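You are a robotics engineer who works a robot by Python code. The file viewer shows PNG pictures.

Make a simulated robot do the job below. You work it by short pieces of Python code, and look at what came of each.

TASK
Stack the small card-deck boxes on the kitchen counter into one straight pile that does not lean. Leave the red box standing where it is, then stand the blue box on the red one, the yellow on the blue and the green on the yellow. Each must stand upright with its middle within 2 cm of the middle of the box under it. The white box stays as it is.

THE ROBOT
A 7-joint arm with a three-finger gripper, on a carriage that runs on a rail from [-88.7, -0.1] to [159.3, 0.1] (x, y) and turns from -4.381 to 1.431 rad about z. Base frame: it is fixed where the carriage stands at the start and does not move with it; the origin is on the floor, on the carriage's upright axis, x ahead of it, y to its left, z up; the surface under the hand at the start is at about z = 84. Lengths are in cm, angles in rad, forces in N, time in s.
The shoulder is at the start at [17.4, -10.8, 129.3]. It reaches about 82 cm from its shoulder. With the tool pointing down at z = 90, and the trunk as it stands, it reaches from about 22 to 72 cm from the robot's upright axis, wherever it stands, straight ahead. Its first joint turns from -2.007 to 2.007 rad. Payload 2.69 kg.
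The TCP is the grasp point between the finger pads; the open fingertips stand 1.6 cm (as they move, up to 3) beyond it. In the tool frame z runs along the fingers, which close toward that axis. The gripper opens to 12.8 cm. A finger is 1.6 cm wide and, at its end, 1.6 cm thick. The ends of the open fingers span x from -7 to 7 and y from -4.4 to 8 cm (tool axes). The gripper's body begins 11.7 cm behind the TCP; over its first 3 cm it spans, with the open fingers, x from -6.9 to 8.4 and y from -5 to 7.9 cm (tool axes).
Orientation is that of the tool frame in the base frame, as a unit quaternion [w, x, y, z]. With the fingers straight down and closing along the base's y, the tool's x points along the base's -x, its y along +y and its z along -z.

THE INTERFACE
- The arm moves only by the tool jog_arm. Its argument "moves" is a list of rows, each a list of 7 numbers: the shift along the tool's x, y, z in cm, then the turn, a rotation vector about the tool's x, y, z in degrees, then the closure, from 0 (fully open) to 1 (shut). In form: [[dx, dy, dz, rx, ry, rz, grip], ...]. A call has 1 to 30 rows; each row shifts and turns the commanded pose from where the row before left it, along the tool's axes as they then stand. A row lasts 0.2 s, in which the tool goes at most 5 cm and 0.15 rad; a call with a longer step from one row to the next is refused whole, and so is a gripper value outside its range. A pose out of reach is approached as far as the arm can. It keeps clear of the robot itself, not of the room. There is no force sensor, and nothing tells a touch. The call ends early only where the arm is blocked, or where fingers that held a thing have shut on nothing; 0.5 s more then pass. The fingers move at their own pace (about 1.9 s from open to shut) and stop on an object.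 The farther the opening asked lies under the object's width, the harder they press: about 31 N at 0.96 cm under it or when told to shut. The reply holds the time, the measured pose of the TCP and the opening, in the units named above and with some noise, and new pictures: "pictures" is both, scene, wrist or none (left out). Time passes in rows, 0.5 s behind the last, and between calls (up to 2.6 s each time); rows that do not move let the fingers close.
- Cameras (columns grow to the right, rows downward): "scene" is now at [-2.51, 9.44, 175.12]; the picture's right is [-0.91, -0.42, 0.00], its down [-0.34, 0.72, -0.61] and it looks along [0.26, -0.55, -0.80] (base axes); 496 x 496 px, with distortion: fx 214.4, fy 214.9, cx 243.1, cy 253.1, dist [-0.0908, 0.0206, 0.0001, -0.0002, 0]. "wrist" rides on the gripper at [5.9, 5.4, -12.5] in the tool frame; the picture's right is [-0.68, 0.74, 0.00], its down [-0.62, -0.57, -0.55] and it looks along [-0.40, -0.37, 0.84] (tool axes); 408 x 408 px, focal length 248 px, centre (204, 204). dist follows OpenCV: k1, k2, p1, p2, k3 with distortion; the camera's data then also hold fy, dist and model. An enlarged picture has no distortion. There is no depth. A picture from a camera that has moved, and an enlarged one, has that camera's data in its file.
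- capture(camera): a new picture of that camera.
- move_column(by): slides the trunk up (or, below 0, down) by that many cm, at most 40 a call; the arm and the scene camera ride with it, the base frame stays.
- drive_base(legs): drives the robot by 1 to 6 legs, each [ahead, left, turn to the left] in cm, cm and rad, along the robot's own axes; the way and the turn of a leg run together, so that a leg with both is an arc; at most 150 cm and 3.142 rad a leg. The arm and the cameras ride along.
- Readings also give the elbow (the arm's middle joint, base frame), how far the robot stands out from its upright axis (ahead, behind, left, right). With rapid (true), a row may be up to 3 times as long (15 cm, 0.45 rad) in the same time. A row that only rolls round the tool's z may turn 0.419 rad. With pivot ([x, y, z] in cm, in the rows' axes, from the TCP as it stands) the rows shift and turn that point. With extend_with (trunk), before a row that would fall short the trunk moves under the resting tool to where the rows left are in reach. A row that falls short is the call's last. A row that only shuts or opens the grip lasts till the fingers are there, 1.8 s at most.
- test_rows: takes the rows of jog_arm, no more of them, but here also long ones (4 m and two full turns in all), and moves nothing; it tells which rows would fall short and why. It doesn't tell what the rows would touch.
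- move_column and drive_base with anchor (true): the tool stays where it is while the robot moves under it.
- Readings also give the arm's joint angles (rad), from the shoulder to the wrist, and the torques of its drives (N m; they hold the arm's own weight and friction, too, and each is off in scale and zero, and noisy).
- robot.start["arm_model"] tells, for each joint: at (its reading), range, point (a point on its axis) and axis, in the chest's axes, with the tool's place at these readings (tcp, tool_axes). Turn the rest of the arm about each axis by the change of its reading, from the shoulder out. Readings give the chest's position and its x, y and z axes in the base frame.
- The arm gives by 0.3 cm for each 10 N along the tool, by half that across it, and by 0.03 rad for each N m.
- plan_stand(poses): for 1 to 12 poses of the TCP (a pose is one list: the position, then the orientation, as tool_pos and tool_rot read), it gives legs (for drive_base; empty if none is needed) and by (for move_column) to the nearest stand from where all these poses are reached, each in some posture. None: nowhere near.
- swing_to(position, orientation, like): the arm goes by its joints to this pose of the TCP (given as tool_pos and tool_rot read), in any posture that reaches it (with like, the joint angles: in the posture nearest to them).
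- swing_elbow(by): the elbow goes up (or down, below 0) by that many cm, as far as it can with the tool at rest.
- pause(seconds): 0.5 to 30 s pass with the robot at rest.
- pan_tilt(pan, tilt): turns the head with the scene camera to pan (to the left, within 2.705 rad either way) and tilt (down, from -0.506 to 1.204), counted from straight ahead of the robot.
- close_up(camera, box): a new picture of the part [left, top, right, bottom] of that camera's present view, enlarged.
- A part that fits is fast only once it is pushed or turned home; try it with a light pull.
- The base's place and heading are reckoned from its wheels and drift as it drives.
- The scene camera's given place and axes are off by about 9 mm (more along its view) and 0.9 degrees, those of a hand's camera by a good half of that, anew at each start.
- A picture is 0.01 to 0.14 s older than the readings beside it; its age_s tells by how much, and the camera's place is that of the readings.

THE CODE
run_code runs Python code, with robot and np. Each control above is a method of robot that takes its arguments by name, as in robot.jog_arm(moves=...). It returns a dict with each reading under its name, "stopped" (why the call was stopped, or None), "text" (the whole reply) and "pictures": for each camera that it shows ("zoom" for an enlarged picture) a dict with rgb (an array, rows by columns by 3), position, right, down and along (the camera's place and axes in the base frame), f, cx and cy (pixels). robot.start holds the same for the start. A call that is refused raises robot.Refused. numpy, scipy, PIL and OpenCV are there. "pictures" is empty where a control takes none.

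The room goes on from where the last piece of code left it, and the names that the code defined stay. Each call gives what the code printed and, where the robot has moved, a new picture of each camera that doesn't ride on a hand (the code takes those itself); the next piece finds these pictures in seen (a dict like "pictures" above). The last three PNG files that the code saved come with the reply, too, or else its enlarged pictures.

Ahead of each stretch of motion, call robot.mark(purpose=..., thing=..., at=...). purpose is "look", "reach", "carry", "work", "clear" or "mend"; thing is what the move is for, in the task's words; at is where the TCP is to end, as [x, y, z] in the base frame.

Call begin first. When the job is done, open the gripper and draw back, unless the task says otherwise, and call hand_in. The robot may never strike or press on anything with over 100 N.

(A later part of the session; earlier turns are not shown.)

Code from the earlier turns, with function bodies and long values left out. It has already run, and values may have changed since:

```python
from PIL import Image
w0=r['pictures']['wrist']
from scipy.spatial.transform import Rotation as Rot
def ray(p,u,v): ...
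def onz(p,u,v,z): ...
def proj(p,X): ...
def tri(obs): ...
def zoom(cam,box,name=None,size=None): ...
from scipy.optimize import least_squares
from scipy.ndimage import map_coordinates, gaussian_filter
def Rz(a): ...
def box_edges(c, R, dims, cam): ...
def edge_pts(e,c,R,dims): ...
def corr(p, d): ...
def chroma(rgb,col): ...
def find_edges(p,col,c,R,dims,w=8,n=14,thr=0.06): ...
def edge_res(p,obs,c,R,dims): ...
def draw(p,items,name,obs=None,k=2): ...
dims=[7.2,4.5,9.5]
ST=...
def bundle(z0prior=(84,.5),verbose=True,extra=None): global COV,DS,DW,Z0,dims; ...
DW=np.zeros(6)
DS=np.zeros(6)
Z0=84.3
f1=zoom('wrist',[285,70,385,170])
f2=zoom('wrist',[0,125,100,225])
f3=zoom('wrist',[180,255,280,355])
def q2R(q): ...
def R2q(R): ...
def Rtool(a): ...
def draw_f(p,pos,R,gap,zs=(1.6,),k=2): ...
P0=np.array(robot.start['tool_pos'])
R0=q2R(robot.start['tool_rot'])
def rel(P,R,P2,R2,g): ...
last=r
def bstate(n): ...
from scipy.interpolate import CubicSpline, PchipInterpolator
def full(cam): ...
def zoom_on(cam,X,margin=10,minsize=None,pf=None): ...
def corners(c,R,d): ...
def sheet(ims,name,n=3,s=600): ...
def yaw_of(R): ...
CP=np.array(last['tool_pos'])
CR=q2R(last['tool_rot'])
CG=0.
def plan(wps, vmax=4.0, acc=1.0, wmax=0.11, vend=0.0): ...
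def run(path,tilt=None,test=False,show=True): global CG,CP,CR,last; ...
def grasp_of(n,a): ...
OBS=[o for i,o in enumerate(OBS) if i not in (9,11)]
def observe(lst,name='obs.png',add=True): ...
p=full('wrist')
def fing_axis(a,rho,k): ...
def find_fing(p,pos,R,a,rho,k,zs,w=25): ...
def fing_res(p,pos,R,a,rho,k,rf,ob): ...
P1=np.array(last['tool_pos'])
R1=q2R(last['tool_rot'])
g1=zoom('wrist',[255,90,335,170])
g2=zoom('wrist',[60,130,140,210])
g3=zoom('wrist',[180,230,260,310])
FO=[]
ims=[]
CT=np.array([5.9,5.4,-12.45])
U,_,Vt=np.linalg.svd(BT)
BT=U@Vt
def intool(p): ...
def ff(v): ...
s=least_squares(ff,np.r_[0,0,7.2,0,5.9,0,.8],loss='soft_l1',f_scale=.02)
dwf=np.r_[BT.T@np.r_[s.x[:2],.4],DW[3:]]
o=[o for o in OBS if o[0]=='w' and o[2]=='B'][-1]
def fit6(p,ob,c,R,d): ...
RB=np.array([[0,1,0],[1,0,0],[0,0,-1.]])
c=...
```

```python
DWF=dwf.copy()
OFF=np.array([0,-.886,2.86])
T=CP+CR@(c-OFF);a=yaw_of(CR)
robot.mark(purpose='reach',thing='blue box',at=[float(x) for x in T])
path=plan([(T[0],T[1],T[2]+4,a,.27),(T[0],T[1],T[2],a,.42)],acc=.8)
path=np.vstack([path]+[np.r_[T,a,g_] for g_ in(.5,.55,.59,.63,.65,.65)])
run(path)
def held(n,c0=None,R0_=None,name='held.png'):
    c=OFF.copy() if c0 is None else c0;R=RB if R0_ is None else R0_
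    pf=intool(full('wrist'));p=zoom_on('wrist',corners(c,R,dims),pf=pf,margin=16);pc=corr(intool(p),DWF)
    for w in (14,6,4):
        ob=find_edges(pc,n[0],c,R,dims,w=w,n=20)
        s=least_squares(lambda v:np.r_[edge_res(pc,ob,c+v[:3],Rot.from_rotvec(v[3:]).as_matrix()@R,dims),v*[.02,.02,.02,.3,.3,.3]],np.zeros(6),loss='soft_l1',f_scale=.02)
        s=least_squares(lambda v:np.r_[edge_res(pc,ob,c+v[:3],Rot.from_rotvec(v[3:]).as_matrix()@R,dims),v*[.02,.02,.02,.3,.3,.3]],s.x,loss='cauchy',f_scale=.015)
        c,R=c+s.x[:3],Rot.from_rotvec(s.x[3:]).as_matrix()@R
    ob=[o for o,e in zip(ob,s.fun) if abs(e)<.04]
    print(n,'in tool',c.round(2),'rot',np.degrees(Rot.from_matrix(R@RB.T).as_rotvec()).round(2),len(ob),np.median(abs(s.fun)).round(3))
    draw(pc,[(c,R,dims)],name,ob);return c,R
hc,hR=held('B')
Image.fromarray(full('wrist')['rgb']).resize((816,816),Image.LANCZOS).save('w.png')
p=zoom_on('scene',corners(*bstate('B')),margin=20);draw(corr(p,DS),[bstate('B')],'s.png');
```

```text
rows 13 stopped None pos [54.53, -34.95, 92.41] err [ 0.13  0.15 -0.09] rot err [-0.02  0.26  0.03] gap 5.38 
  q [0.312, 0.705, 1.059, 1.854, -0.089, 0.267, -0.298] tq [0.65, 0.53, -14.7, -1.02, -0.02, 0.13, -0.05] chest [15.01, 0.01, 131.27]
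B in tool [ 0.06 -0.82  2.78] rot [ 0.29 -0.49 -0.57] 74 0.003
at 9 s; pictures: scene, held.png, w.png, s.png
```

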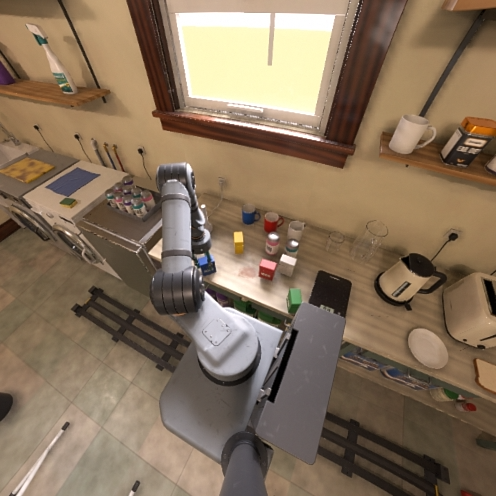

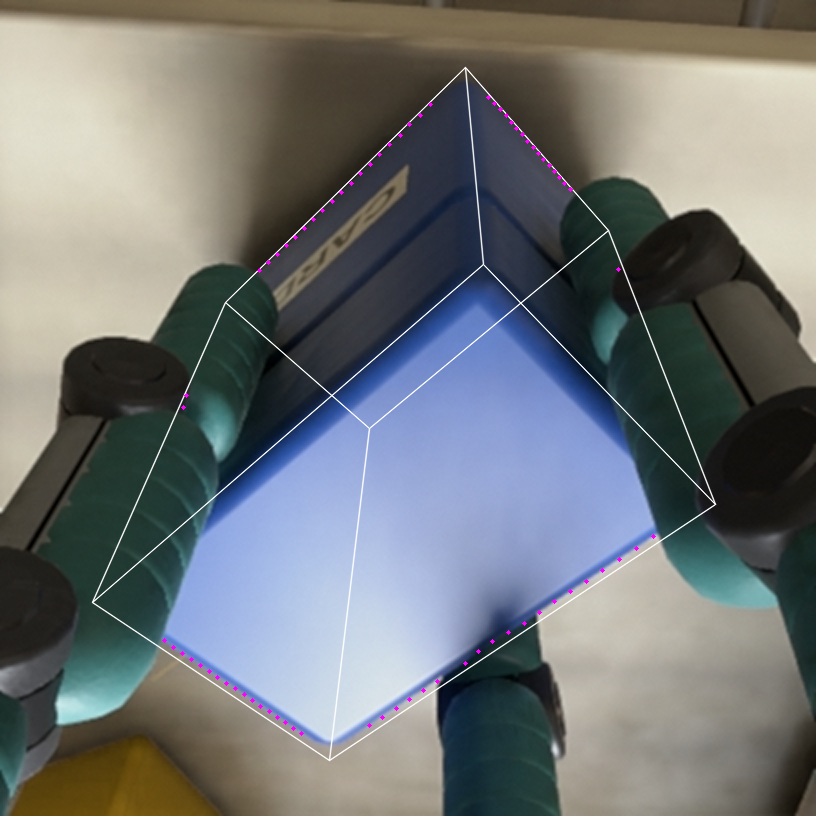

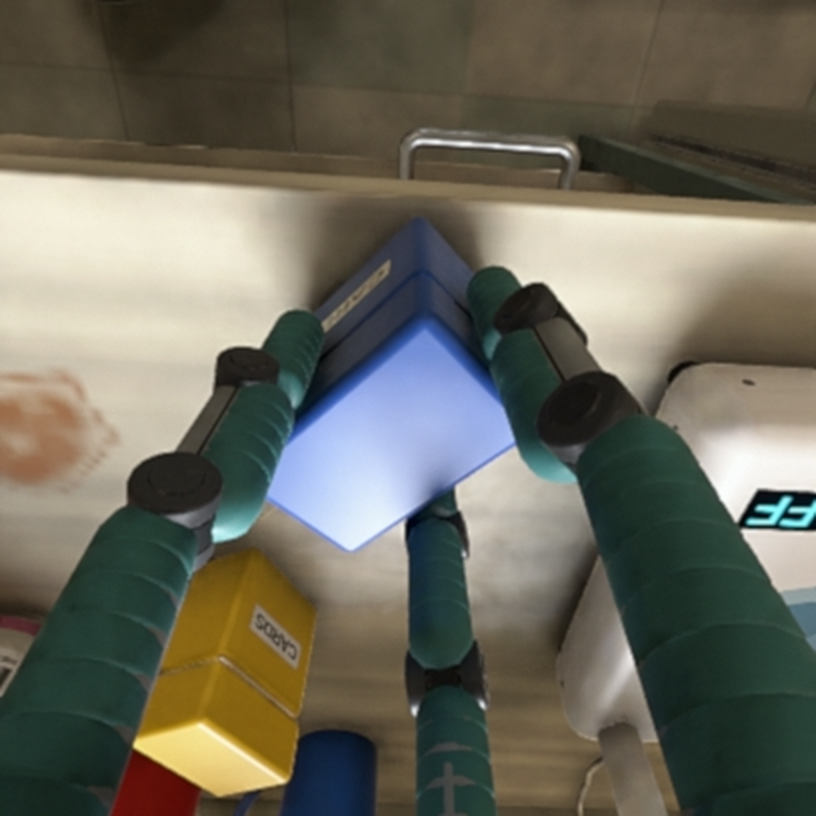

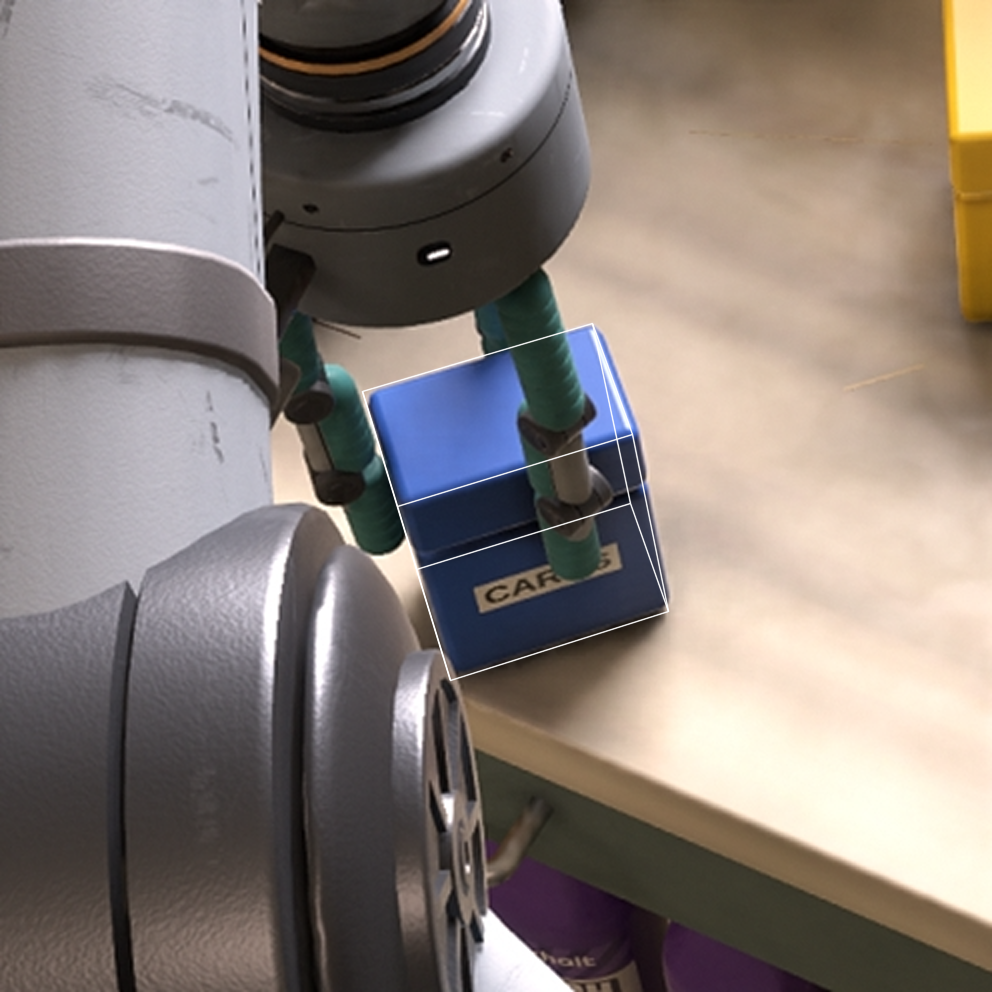

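```python
ZG=CP[2];hcB0=hc.copy()
aR=ST['R'][2];gR=np.array(ST['R'][:2])-(Rtool(aR)@hc)[:2];zP=ZG+dims[2]
robot.mark(purpose='carry',thing='blue box',at=[float(gR[0]),float(gR[1]),float(zP)])
a=yaw_of(CR)
path=plan([(CP[0]-.3,CP[1]-.1,ZG+4,a,.65),(47,-38,zP+2.5,.6,.65),(36,-42.4,zP+4.5,.25,.65),(gR[0]+1.5,gR[1]+.5,zP+3.6,aR+.02,.65),(gR[0],gR[1],zP+2,aR,.65)],vmax=3.5,acc=.7)
run(path)
hc,hR=held('B',hc,hR)
draw(corr(full('wrist'),DWF),[bstate('R')],'w.png')
def heldw(hc,hR):
    Pm,Rm=np.array(last['tool_pos']),q2R(last['tool_rot']);return Pm+Rm@hc,Rm@hR,dims
p=zoom_on('scene',np.vstack([corners(*bstate('R')),corners(*heldw(hc,hR))]),margin=8);draw(corr(p,DS),[bstate('R'),heldw(hc,hR)],'s.png');
```

```text
rows 16 stopped stopped in row 9: the held thing left the tool; the commanded pose is now the measured one pos [42.9, -39.46, 105.88] err [15.65  6.32  1.66] rot err [-0.33  0.15 23.3 ] gap 4.42 
  q [0.48, 0.85, 0.607, 2.056, -0.143, 0.546, -0.363] tq [0.5, 0.56, -12.32, -2.56, -0.13, 0.24, 0.01] chest [15.05, 0.01, 131.45]
B in tool [ 0.35 -0.56  2.42] rot [ 2.45 -2.82  1.41] 21 0.005
at 11 s; pictures: scene, held.png, w.png, s.png
```

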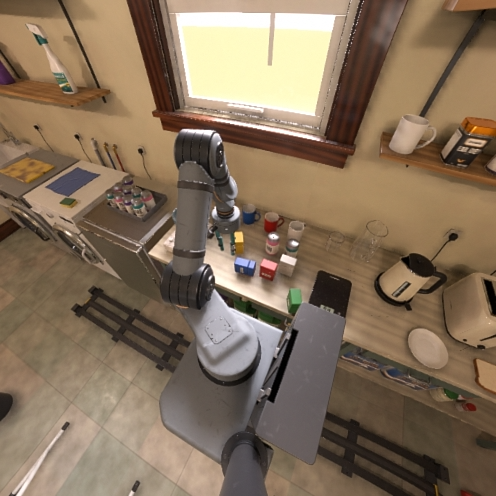

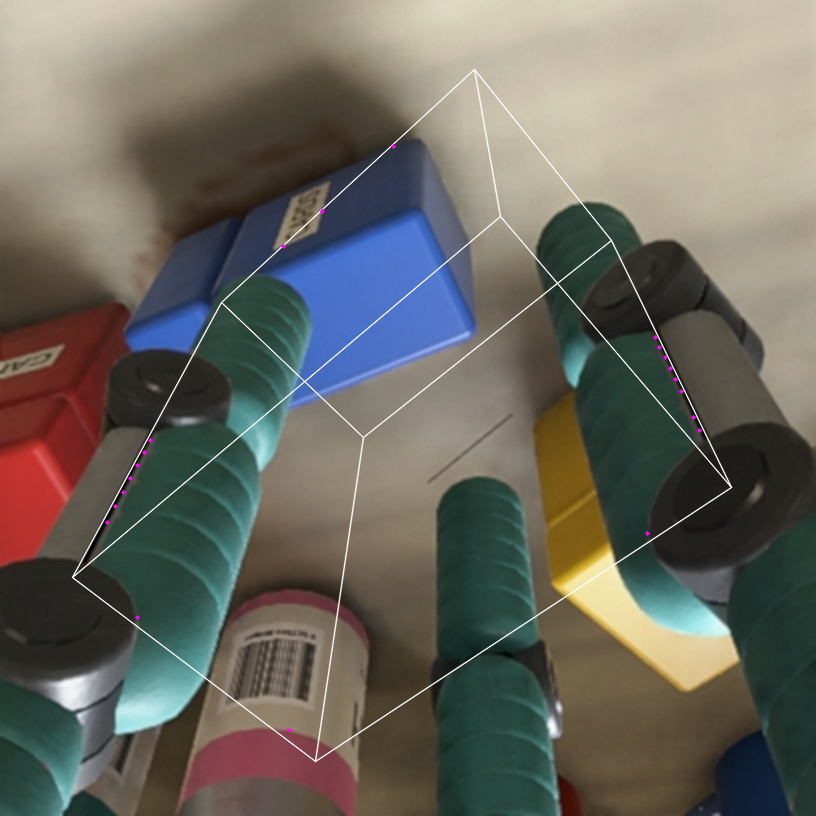

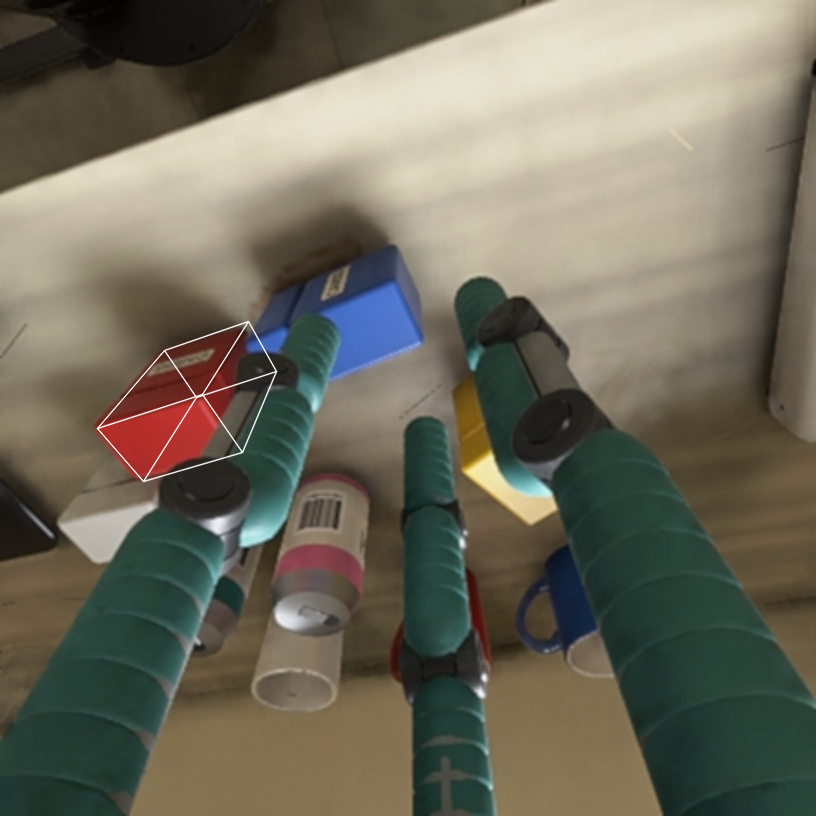

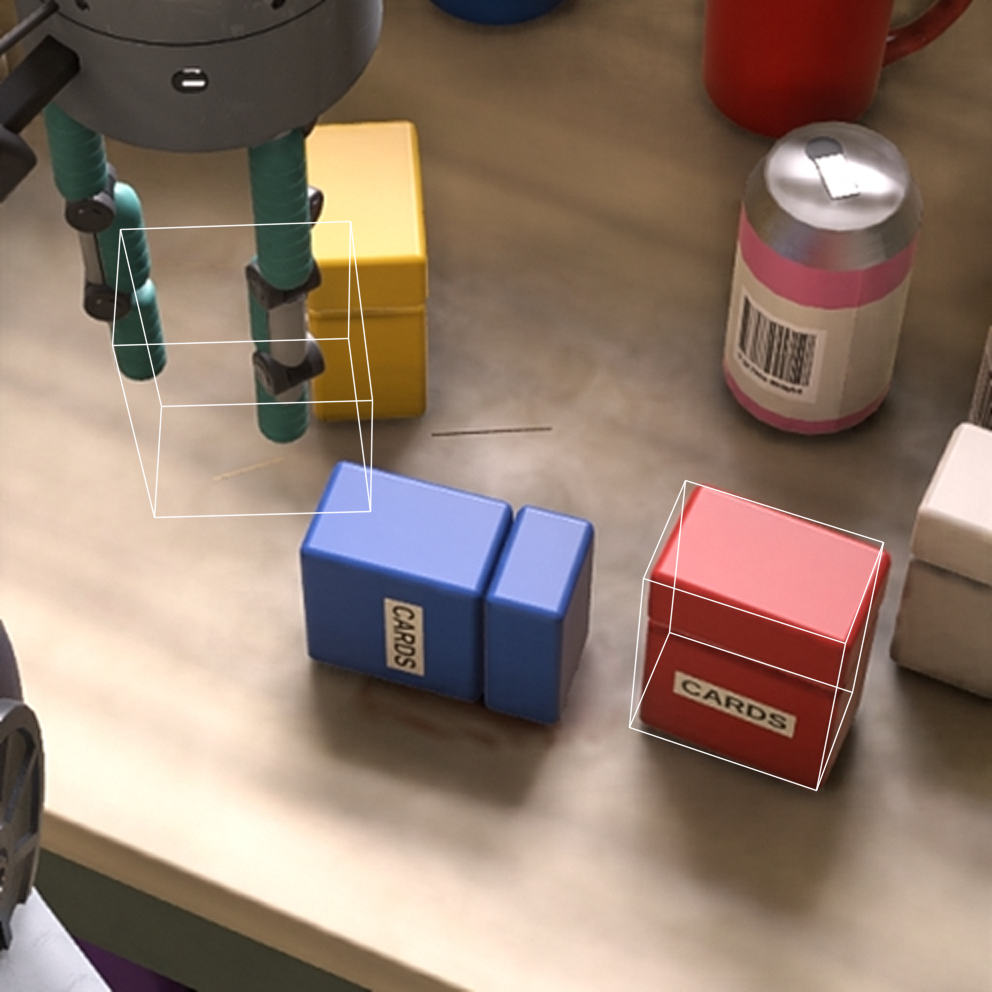

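```python
print(last['text'])
CP=np.array(last['tool_pos']);CR=q2R(last['tool_rot'])
sM=zoom('scene',[225,235,305,315],'sM.png',2)
sM2=zoom('scene',[228,243,282,297],'sM2.png',2)
wM=zoom('wrist',[30,90,250,310],'wM.png',2)
```

```text
time_s: 11.0
tool_pos: [42.9, -39.46, 105.88]
tool_rot: [0.001, 0.524, 0.852, -0.003]
finger_gap: 4.42
joint angles: [0.48, 0.85, 0.607, 2.056, -0.143, 0.546, -0.363]
joint torques: [0.5, 0.56, -12.32, -2.56, -0.13, 0.24, 0.01]
elbow: [39.43, -26.08, 152.99]
joints allow a turn about the tool's z of: [3.491, -2.967]
trunk travel left (down, up): [-93.0, 6.0]
robot x, y, heading: [15.25, -0.01, 0.002]
stands out: [165.3, 124.7, 22.9, 46.2]
chest position: [15.05, 0.01, 131.45]
chest axes: [[1.0, 0.0001, -0.0006], [-0.0001, 1.0, -0.0003], [0.0006, 0.0003, 1.0]]
head pan, tilt: [-1.133, 0.92]
stopped in row 9: the held thing left the tool; the commanded pose is now the measured one
at 11 s; pictures: sM.png, sM2.png, wM.png
```

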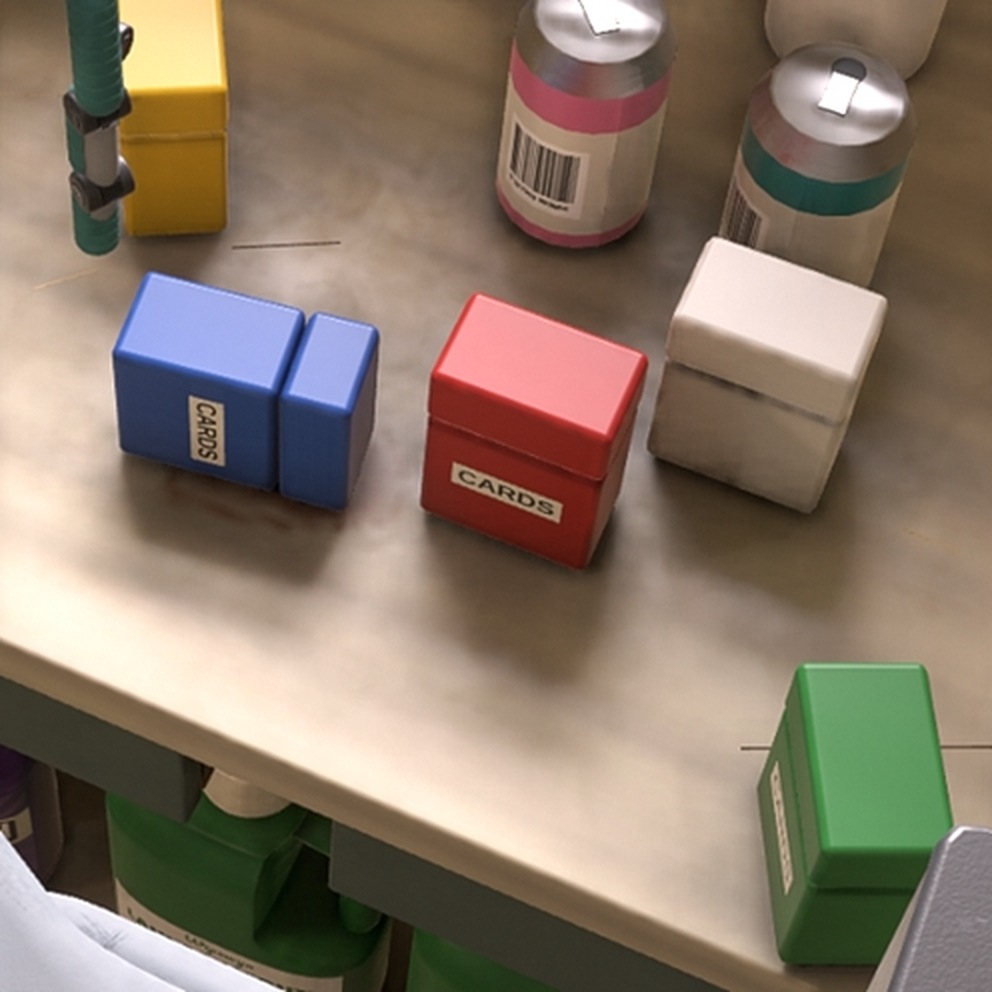

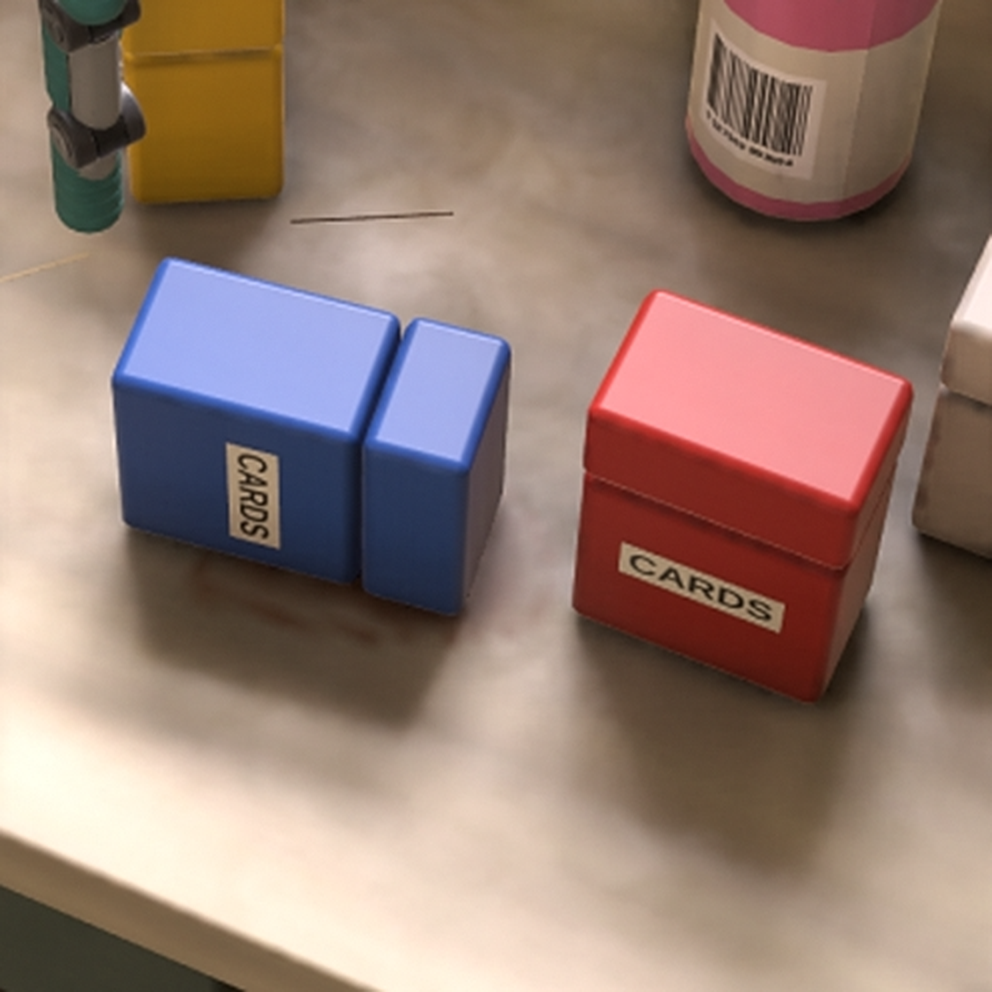

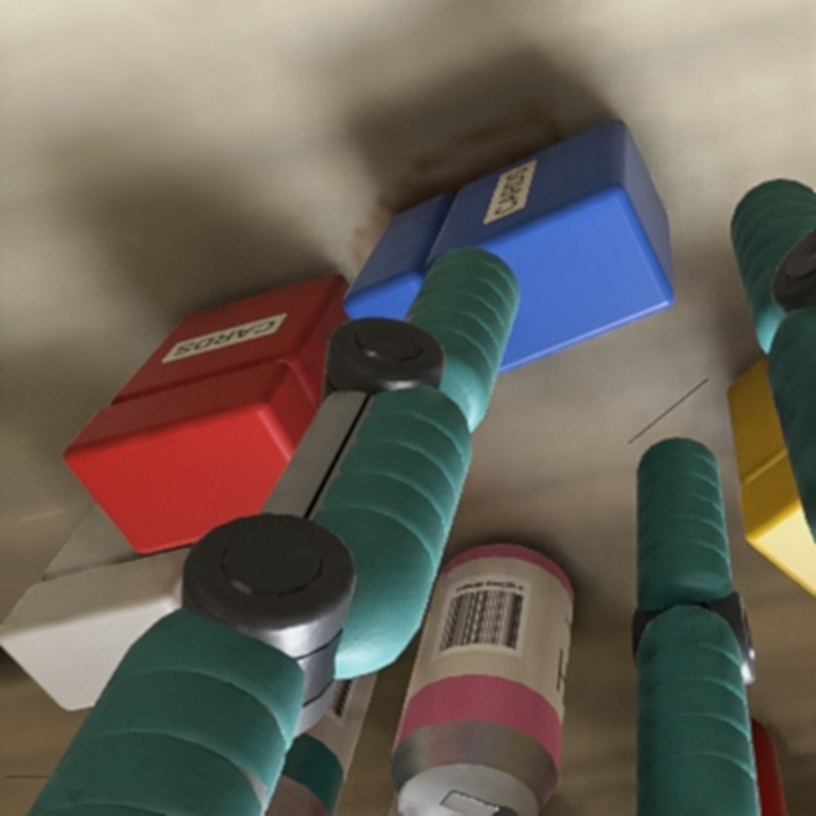

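```python
pc=corr(sM2,DS)
P=np.array([onz(pc,u/2,v/2,Z0+7.05) for u,v in [(168,255),(513,340),(470,473),(110,378)]]);print(P.round(2),P.mean(0))
def fit_up(pc,col,v,d,ws=(10,5,3),free=None):
    v=np.array(v,float);d=np.array(d,float);v0=v.copy()
    for w in ws:
        ob=find_edges(pc,col,v[:3],Rz(v[3]),d,w=w,n=18)
        def f(x):
            dd=d.copy()
            if free is not None: dd[free]=x[4]
            return np.r_[edge_res(pc,ob,x[:3],Rz(x[3]),dd),(x[:4]-v0)*.02,np.repeat((x[2]-v0[2])*.1,6),(x[4]-d[free or 0])*.001]
        s=least_squares(f,np.r_[v,d[free or 0]],loss='soft_l1',f_scale=.02);s=least_squares(f,s.x,loss='cauchy',f_scale=.03);v=s.x[:4]
    ob=[o for o,e in zip(ob,s.fun) if abs(e)<.08]
    print(col,v[:3].round(2),np.degrees(v[3]).round(1),'len',s.x[4].round(2),len(ob),np.median(abs(s.fun)).round(3))
    return v,draw(pc,[(v[:3],Rz(v[3]),d)],None,ob)
dl=[dims[2],dims[1],dims[0]]
vB,i1=fit_up(pc,'B',[*P.mean(0)[:2],Z0+3.55,np.arctan2(*(P[0]-P[1])[[1,0]])],dl,free=0)
vB2,i2=fit_up(corr(wM,DWF),'B',vB,dl,free=0)
P=np.array([onz(pc,u/2,v/2,Z0+9.65) for u,v in [(655,286),(916,382),(855,510),(586,410)]])
vR,i3=fit_up(pc,'R',[*P.mean(0)[:2],Z0+4.86,np.arctan2(*(P[0]-P[1])[[1,0]])],dims,ws=(5,3,3))
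vR2,i4=fit_up(corr(wM,DWF),'R',vR,dims)
sheet([i1,i2,i3,i4],'fit.png',n=2,s=750)
# free fingers at the present opening: radius and slope of the end links
ims=[];FO2=[]
for a_,bx in ((90,[210,125,290,205]),(330,[110,145,190,225]),(210,[175,200,255,280])):
    f=zoom('wrist',bx);ob=find_fing(corr(intool(f),DWF),np.zeros(3),np.eye(3),a_,3.01,0,np.linspace(.4,2.3,12),w=12);FO2.append((f,a_,ob));ims.append(draw_f(corr(intool(f),DWF),np.zeros(3),np.eye(3),4.42,(2.7,0)))
s=least_squares(lambda v:np.concatenate([fing_res(corr(intool(f),DWF),np.zeros(3),np.eye(3),a_,v[0],v[1],v[2],ob) for f,a_,ob in FO2]),[3,0,.8],loss='soft_l1',f_scale=.02);print(s.x)
sheet(ims,'f.png')
```

```text
[[ 42.25 -45.19  91.77]
 [ 32.84 -46.55  91.77]
 [ 32.19 -42.28  91.77]
 [ 41.85 -40.99  91.77]] [ 37.28386972 -43.75540026  91.76974288]
B [ 37.44 -43.72  88.21] 7.8 len 9.53 62 0.009
B [ 37.22 -43.6   88.3 ] 7.9 len 9.73 80 0.011
R [ 26.09 -45.74  89.67] 0.1 len 7.1 89 0.012
R [ 25.74 -45.88  89.3 ] 1.2 len 7.1 66 0.018
[ 3.01956696 -0.01908034  0.78822823]
at 11 s; pictures: fit.png, f.png
```

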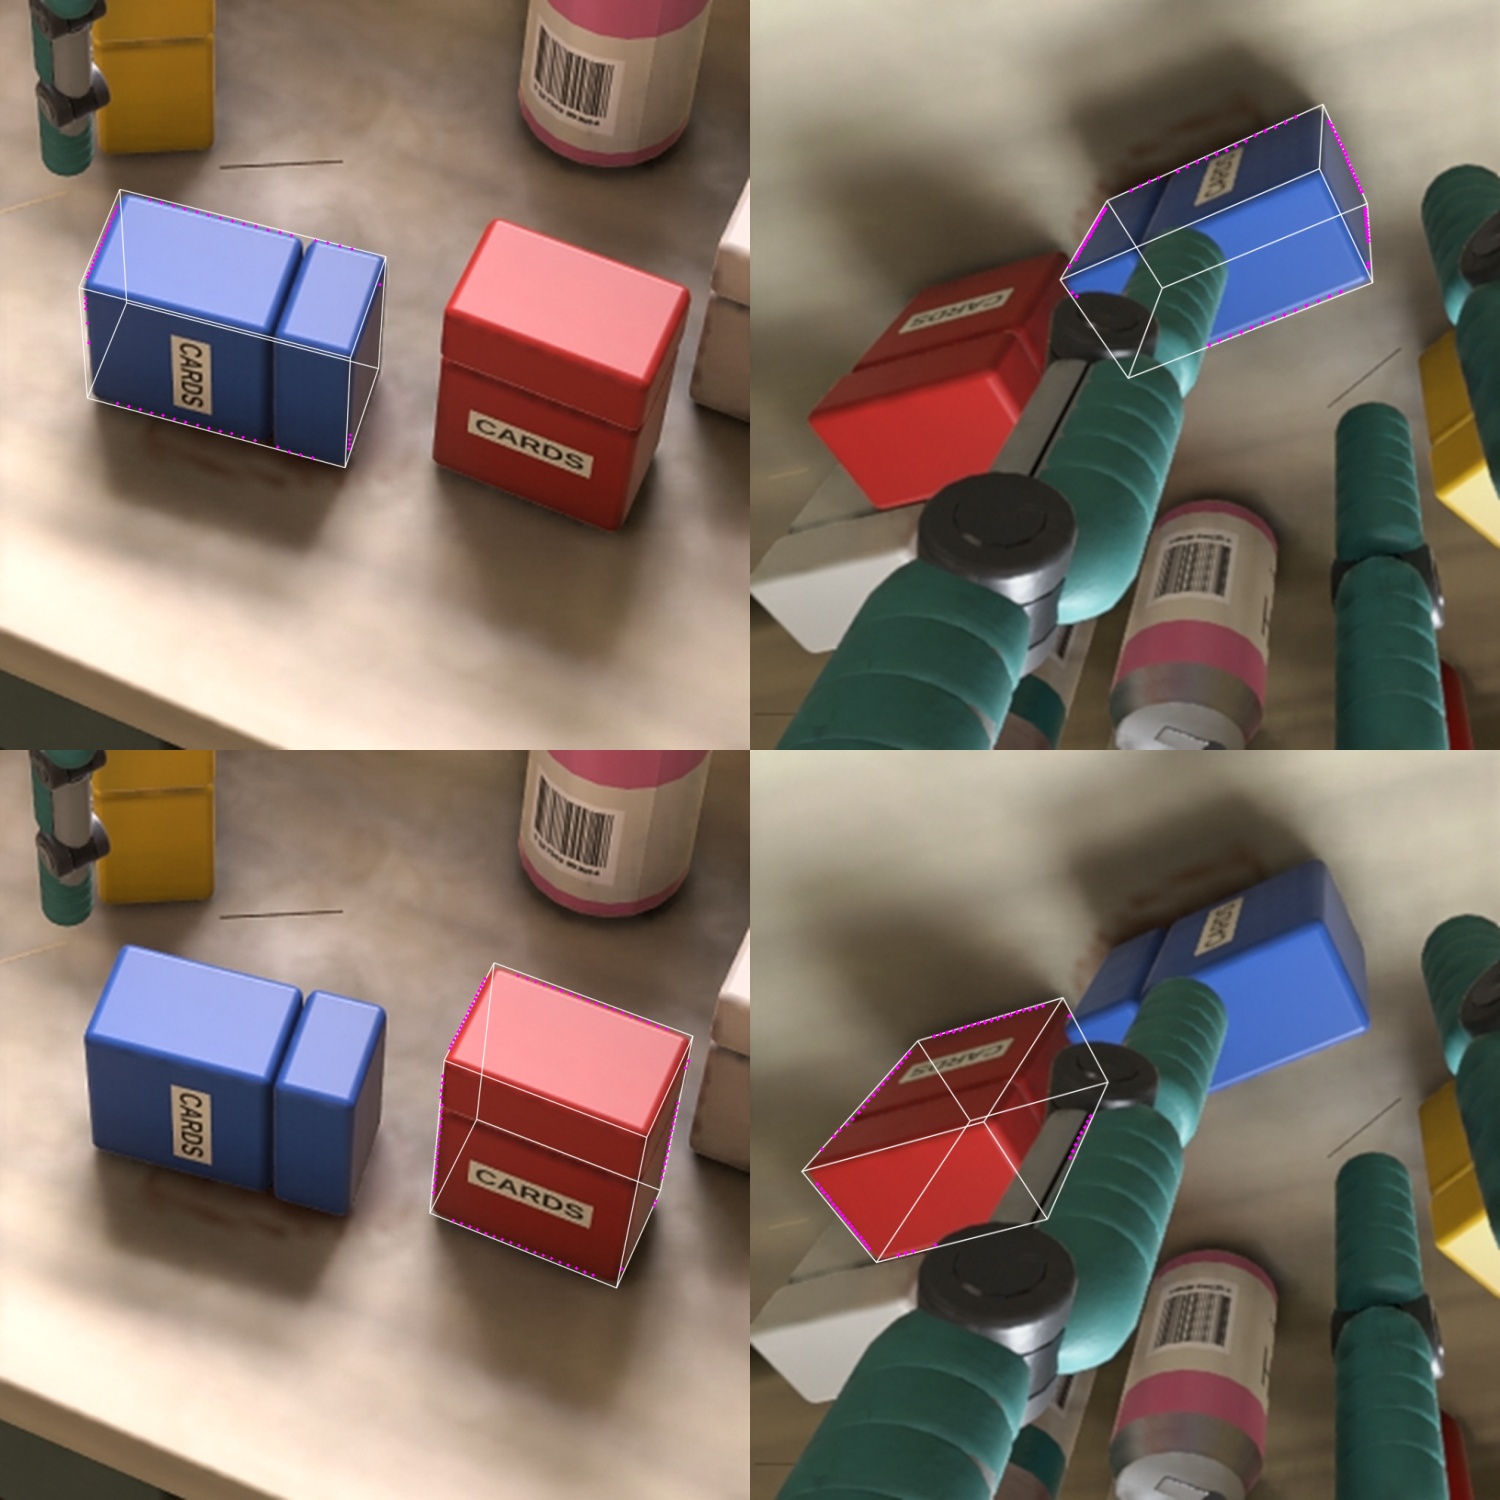

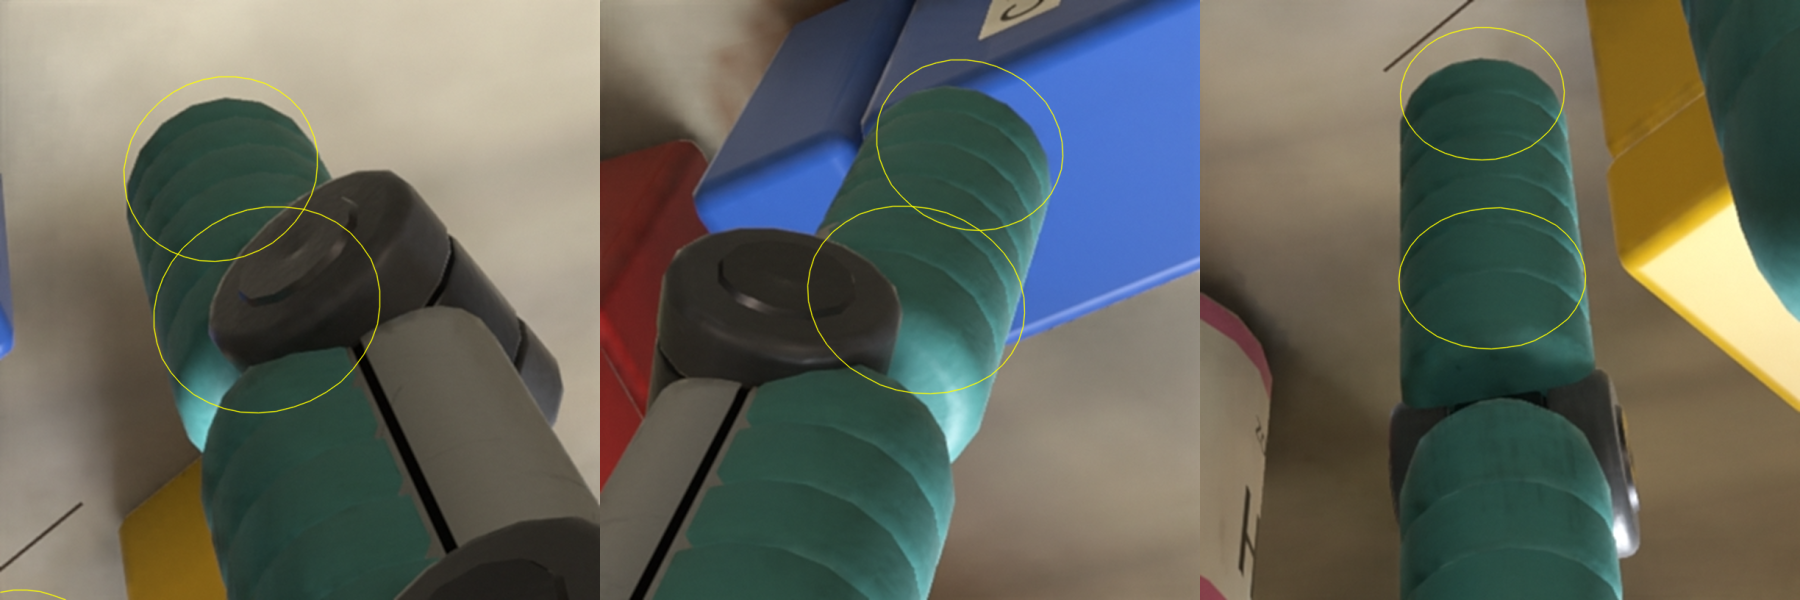

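```python
print(set(path[:,4].tolist()))
ST['R'][:3]=[25.95,-45.75,np.radians(.5)]
LB=(np.array([37.28,-43.65,Z0+3.55]),Rz(np.radians(7.9)),np.array(dl))
def hand_pts(g):
    gap=12.8*(1-g);Rr=gap/2+.8;zt=np.interp(gap,[0,4.4,7,10.2,12.8],[3,2.9,2.8,2.3,1.6]);S=[]
    for a in (90,210,330):
        u=np.array([np.cos(np.radians(a)),np.sin(np.radians(a))])
        for z in np.linspace(zt-.55,zt-3.6,5): S.append([*(u*Rr),z,.82])
        for k in np.linspace(0,1,5): S.append([*(u*(Rr+.15+.3*k)),zt-4.2-3.3*k,.92])
        S+= [[*(u*(Rr+.9)),zt-3.8,1.15],[*(u*(Rr+1.3)),zt-7.6,1.3]]
        for k in np.linspace(0,1,6): S.append([*(u*((Rr+1)*(1-k)+4.2*k)),(zt-7.8)*(1-k)-12.3*k,1.05])
    for z in (-12.7,-15,-17.5):
        for t in np.linspace(0,2*np.pi,16,endpoint=False): S.append([4.5*np.cos(t),4.5*np.sin(t),z,1.1])
    S+=[[0,0,-15,3.3],[6.3,5.8,-13.5,2.8]]+[[0,0,z,5.] for z in(-20,-23,-26)]+[[0,0,-29,7.5]]
    return np.array(S)
def sdf(X,b):
    c,R,d=b;q=abs((X-c)@R)-np.array(d)/2;return np.linalg.norm(np.maximum(q,0),axis=1)+np.minimum(q.max(1),0)
I3=np.eye(3)
FIX={'counter':(np.array([0,-60,Z0-5]),I3,[200,62,10]),'white':(np.array([18.7,-52.2,Z0+4.86]),I3,dims),'can1':(np.array([30.6,-62.8,Z0+5.2]),I3,[6.4,6.4,10.4]),'can2':(np.array([19.5,-60.5,Z0+5.2]),I3,[6.4,6.4,10.4]),
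 'mugs':(np.array([35,-76,Z0+5]),I3,[42,10,10]),'humid':(np.array([76,-52,Z0+10]),I3,[20,22,20]),'scale':(np.array([-6,-45,Z0+1.5]),I3,[17,24,3])}
def clear(tr,obst,carry=None):
    out={}
    for i,(P,R,g) in enumerate(tr):
        S=hand_pts(g if carry is None else .5);X=P+S[:,:3]@R.T
        for n,b in {**FIX,**obst}.items():
            d=(sdf(X,b)-S[:,3]).min()
            if d<out.get(n,(4,))[0]: out[n]=(round(float(d),2),i)
            if carry is not None:
                G=np.array([[a,b_,c_] for a in np.linspace(-1,1,7) for b_ in(-1,0,1) for c_ in np.linspace(-1,1,7)])*np.array(dims)/2
                d=sdf(P+(carry[0]+G@carry[1].T)@R.T,b).min()
                if d<out.get('box-'+n,(4,))[0]: out['box-'+n]=(round(float(d),2),i)
    return out
def plan6(wps,vmax=3.5,acc=.8,wmax=.12,start=None):
    P,R,g=start or (CP,CR,CG);wps=[(P,R,g)]+list(wps)
    qs=[Rot.from_matrix(w[1]).as_quat() for w in wps]
    for i in range(1,len(qs)):
        if qs[i]@qs[i-1]<0: qs[i]=-qs[i]
    W=np.array([np.r_[w[0],q,w[2]] for w,q in zip(wps,qs)])
    def dist(W):
        r=Rot.from_quat(W[:,3:7]);return np.maximum(np.linalg.norm(np.diff(W[:,:3],axis=0),axis=1),(r[:-1].inv()*r[1:]).magnitude()*vmax/wmax)+1e-9
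    t=np.r_[0,np.cumsum(dist(W))];Q=PchipInterpolator(t,W)(np.linspace(0,t[-1],800));ds=dist(Q);s=np.r_[0,np.cumsum(ds)];sm=(s[1:]+s[:-1])/2
    v=np.minimum(vmax,np.sqrt(2*acc*np.minimum(sm,s[-1]-sm)));T=np.r_[0,np.cumsum(ds/v)];n=int(np.ceil(T[-1]))
    O=np.array([np.interp(np.linspace(0,T[-1],n+1)[1:],T,Q[:,k]) for k in range(8)]).T
    return [(o[:3],Rot.from_quat(o[3:7]).as_matrix(),round(float(o[7]),4)) for o in O]
def rows_of(tr):
    rows=[];P,R=CP,CR
    for P2,R2,g in tr: rows.append(rel(P,R,P2,R2,g));P,R=P2,R2
    return rows
def run6(tr):
    global CP,CR,CG,last
    rows=rows_of(tr);t=robot.test_rows(moves=rows)['text']
    if 'every row' not in t: raise RuntimeError(t)
    last=robot.jog_arm(moves=rows);CP,CR,CG=tr[-1];Rm=q2R(last['tool_rot'])
    print('t',last['time_s'],'rows',len(rows),'stopped',last['stopped'],'pos',last['tool_pos'],'err',(np.array(last['tool_pos'])-CP).round(2),'rot err',np.degrees(Rot.from_matrix(Rm@CR.T).as_rotvec()).round(2),'gap',last['finger_gap'],'\n  q',last['joint angles'],'tq',last['joint torques'],'elbow',last['elbow'],'chest',last['chest position'])
    if last['stopped']: CP,CR=np.array(last['tool_pos']),Rm
    return last
def RA(th,phi): return Rtool(th)@Rot.from_euler('y',phi).as_matrix()
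PADC=np.array([0,1.0,1.5])
u=LB[1][:,0];RG=RA(np.radians(7.9-90),np.radians(28));print(RG.round(2))
PG=LB[0]-.4*u+[0,0,.8]-RG@PADC
pre=PG+[0,0,6.5]
tr=plan6([(pre+[1.5,.6,4.5],RA(np.radians(-62),np.radians(22)),.24),(pre,RG,.22)])
obst={'R':bstate('R'),'Y':bstate('Y'),'G':bstate('G'),'B':LB}
print(len(tr),clear(tr,obst))
tr2=plan6([(PG,RG,.27)],start=tr[-1]);print(len(tr2),clear(tr2,obst))
# box in tool; upright box axes: z = -u
RBw=np.c_[[0,0,1.],LB[1][:,1],-u];print(np.linalg.det(RBw))
hc=RG.T@(LB[0]-PG);hR=RG.T@RBw
cT,RT,_=bstate('R');cT=cT+[0,0,dims[2]];RP=RT@hR.T;PP=cT-RP@hc;print(PP.round(2),RP.round(2))
print(clear([(PP,RP,.5),(PP,RP,.27)],{'R':bstate('R'),'Y':bstate('Y')}))
base=[(pre,RG,.2),(PG,RG,.2),(PG+[0,0,5],RG,.2),(PP+[10,1,3],RA(np.radians(-86),np.radians(-30)),.2),(PP+[0,0,2],RP,.2),(PP,RP,.2),(PP-RP[:,2]*9,RP,.2)]
print(robot.test_rows(moves=rows_of(base))['text'])
def gA(c,th,phi):
    R=RA(th,phi);return c+[0,0,1.2]-R@PADC,R
ph=np.radians(32)
Yg=gA(bstate('Y')[0],ST['Y'][2]-np.pi/2,ph);Yp=gA(cT+[0,0,9.72],-np.pi/2,ph);Gg=gA(bstate('G')[0],ST['G'][2]-1.5*np.pi,ph);Gp=gA(cT+[0,0,19.44],-np.pi/2,ph)
up=lambda g,h:(g[0]+[0,0,h],g[1],.2)
print(robot.test_rows(moves=rows_of(base+[up(Yg,8),up(Yg,0),up(Yg,20),up(Yp,3),up(Yp,0),up(Yp,9)]))['text'])
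print(robot.test_rows(moves=rows_of([up(Yp,9),up(Gg,20),up(Gg,0),up(Gg,28),up(Gp,3),up(Gp,0),up(Gp,9)]))['text'])
```

```text
{0.65}
[[ 0.87  0.14  0.47]
 [ 0.12 -0.99  0.06]
 [ 0.47  0.   -0.88]]
21 {'R': (2.25, 20), 'B': (1.23, 20)}
6 {'R': (1.48, 5), 'B': (0.72, 5), 'counter': (0.97, 5)}
1.0000000000000002
[ 28.07 -44.73 100.4 ] [[ 0.47  0.01 -0.88]
 [ 0.   -1.   -0.01]
 [-0.88 -0.   -0.47]]
{'R': (0.96, 1)}
every row is in reach
every row is in reach
every row is in reach
at 11 s; pictures: scene
```

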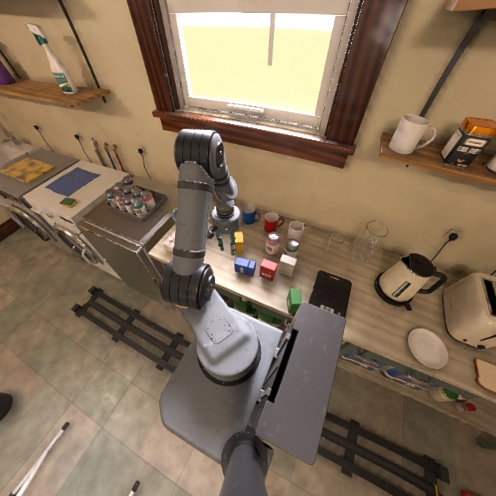

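```python
pre=PG+[0,0,6.5]-.35*RG[:,1]
tr=plan6([(pre+[1.5,.6,4.5],RA(np.radians(-66),np.radians(23)),.24),(pre,RG,.22)],wmax=.135)
print(clear(tr,obst))
robot.mark(purpose='mend',thing='blue box',at=[float(x) for x in PG])
run6(tr)
def meas(): return np.array(last['tool_pos']),q2R(last['tool_rot'])
LOG=[]
def intool_fit(col,c,R,name=None,ws=(14,6,4),rp=.3,pad=16):
    c0,R0_=c.copy(),R.copy()
    pf=intool(full('wrist'));p=zoom_on('wrist',corners(c,R,dims),pf=pf,margin=pad);pc=corr(intool(p),DWF);LOG.append((last,pf,p))
    x=np.zeros(6)
    for w in ws:
        ob=find_edges(pc,col,c,R,dims,w=w,n=24)
        f=lambda v:np.r_[edge_res(pc,ob,c0+v[:3],Rot.from_rotvec(v[3:]).as_matrix()@R0_,dims),v[:3]*.02,np.repeat(v[3:]*rp,3)]
        s=least_squares(f,x,loss='soft_l1',f_scale=.02);s=least_squares(f,s.x,loss='cauchy',f_scale=.015);x=s.x
        c,R=c0+x[:3],Rot.from_rotvec(x[3:]).as_matrix()@R0_
    ob=[o for o,e in zip(ob,s.fun) if abs(e)<.04]
    print(col,'in tool',c.round(2),'change',x[:3].round(2),np.degrees(x[3:]).round(2),len(ob),np.median(abs(s.fun)).round(3))
    im=draw(pc,[(c,R,dims)],name,ob);return c,R,im
Pm,Rm=meas()
c,R,_=intool_fit('B',Rm.T@(LB[0]-Pm),Rm.T@RBw,'held.png')
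print((Pm+Rm@c).round(2),(CP+CR@c).round(2),np.degrees(Rot.from_matrix(CR@R@RBw.T).as_rotvec()))
Image.fromarray(full('wrist')['rgb']).resize((816,816),Image.LANCZOS).save('w.png')
p=zoom('scene',[220,220,300,300],'s.png',2)
```

```text
{'R': (2.58, 18), 'B': (1.53, 18)}
t 15.2 rows 19 stopped None pos [35.98, -42.53, 96.68] err [-0.02 -0.07 -0.21] rot err [ 0.16  0.16 -0.05] gap 9.77 
  q [0.667, 1.194, 1.033, 1.831, 0.583, 0.752, 0.234] tq [0.18, 0.82, -14.65, -0.96, 0.21, 0.81, -0.01] elbow [25.81, -35.08, 142.91] chest [15.0, 0.01, 131.35]
B in tool [-3.12  1.18  8.14] change [-0.2  -0.13  0.18] [-0.17 -0.7  -0.24] 131 0.004
[ 37.17 -43.53  88.02] [ 37.22 -43.49  88.24] [-0.51795759  0.4926761   0.18855227]
at 15 s; pictures: scene, held.png, w.png, s.png
```

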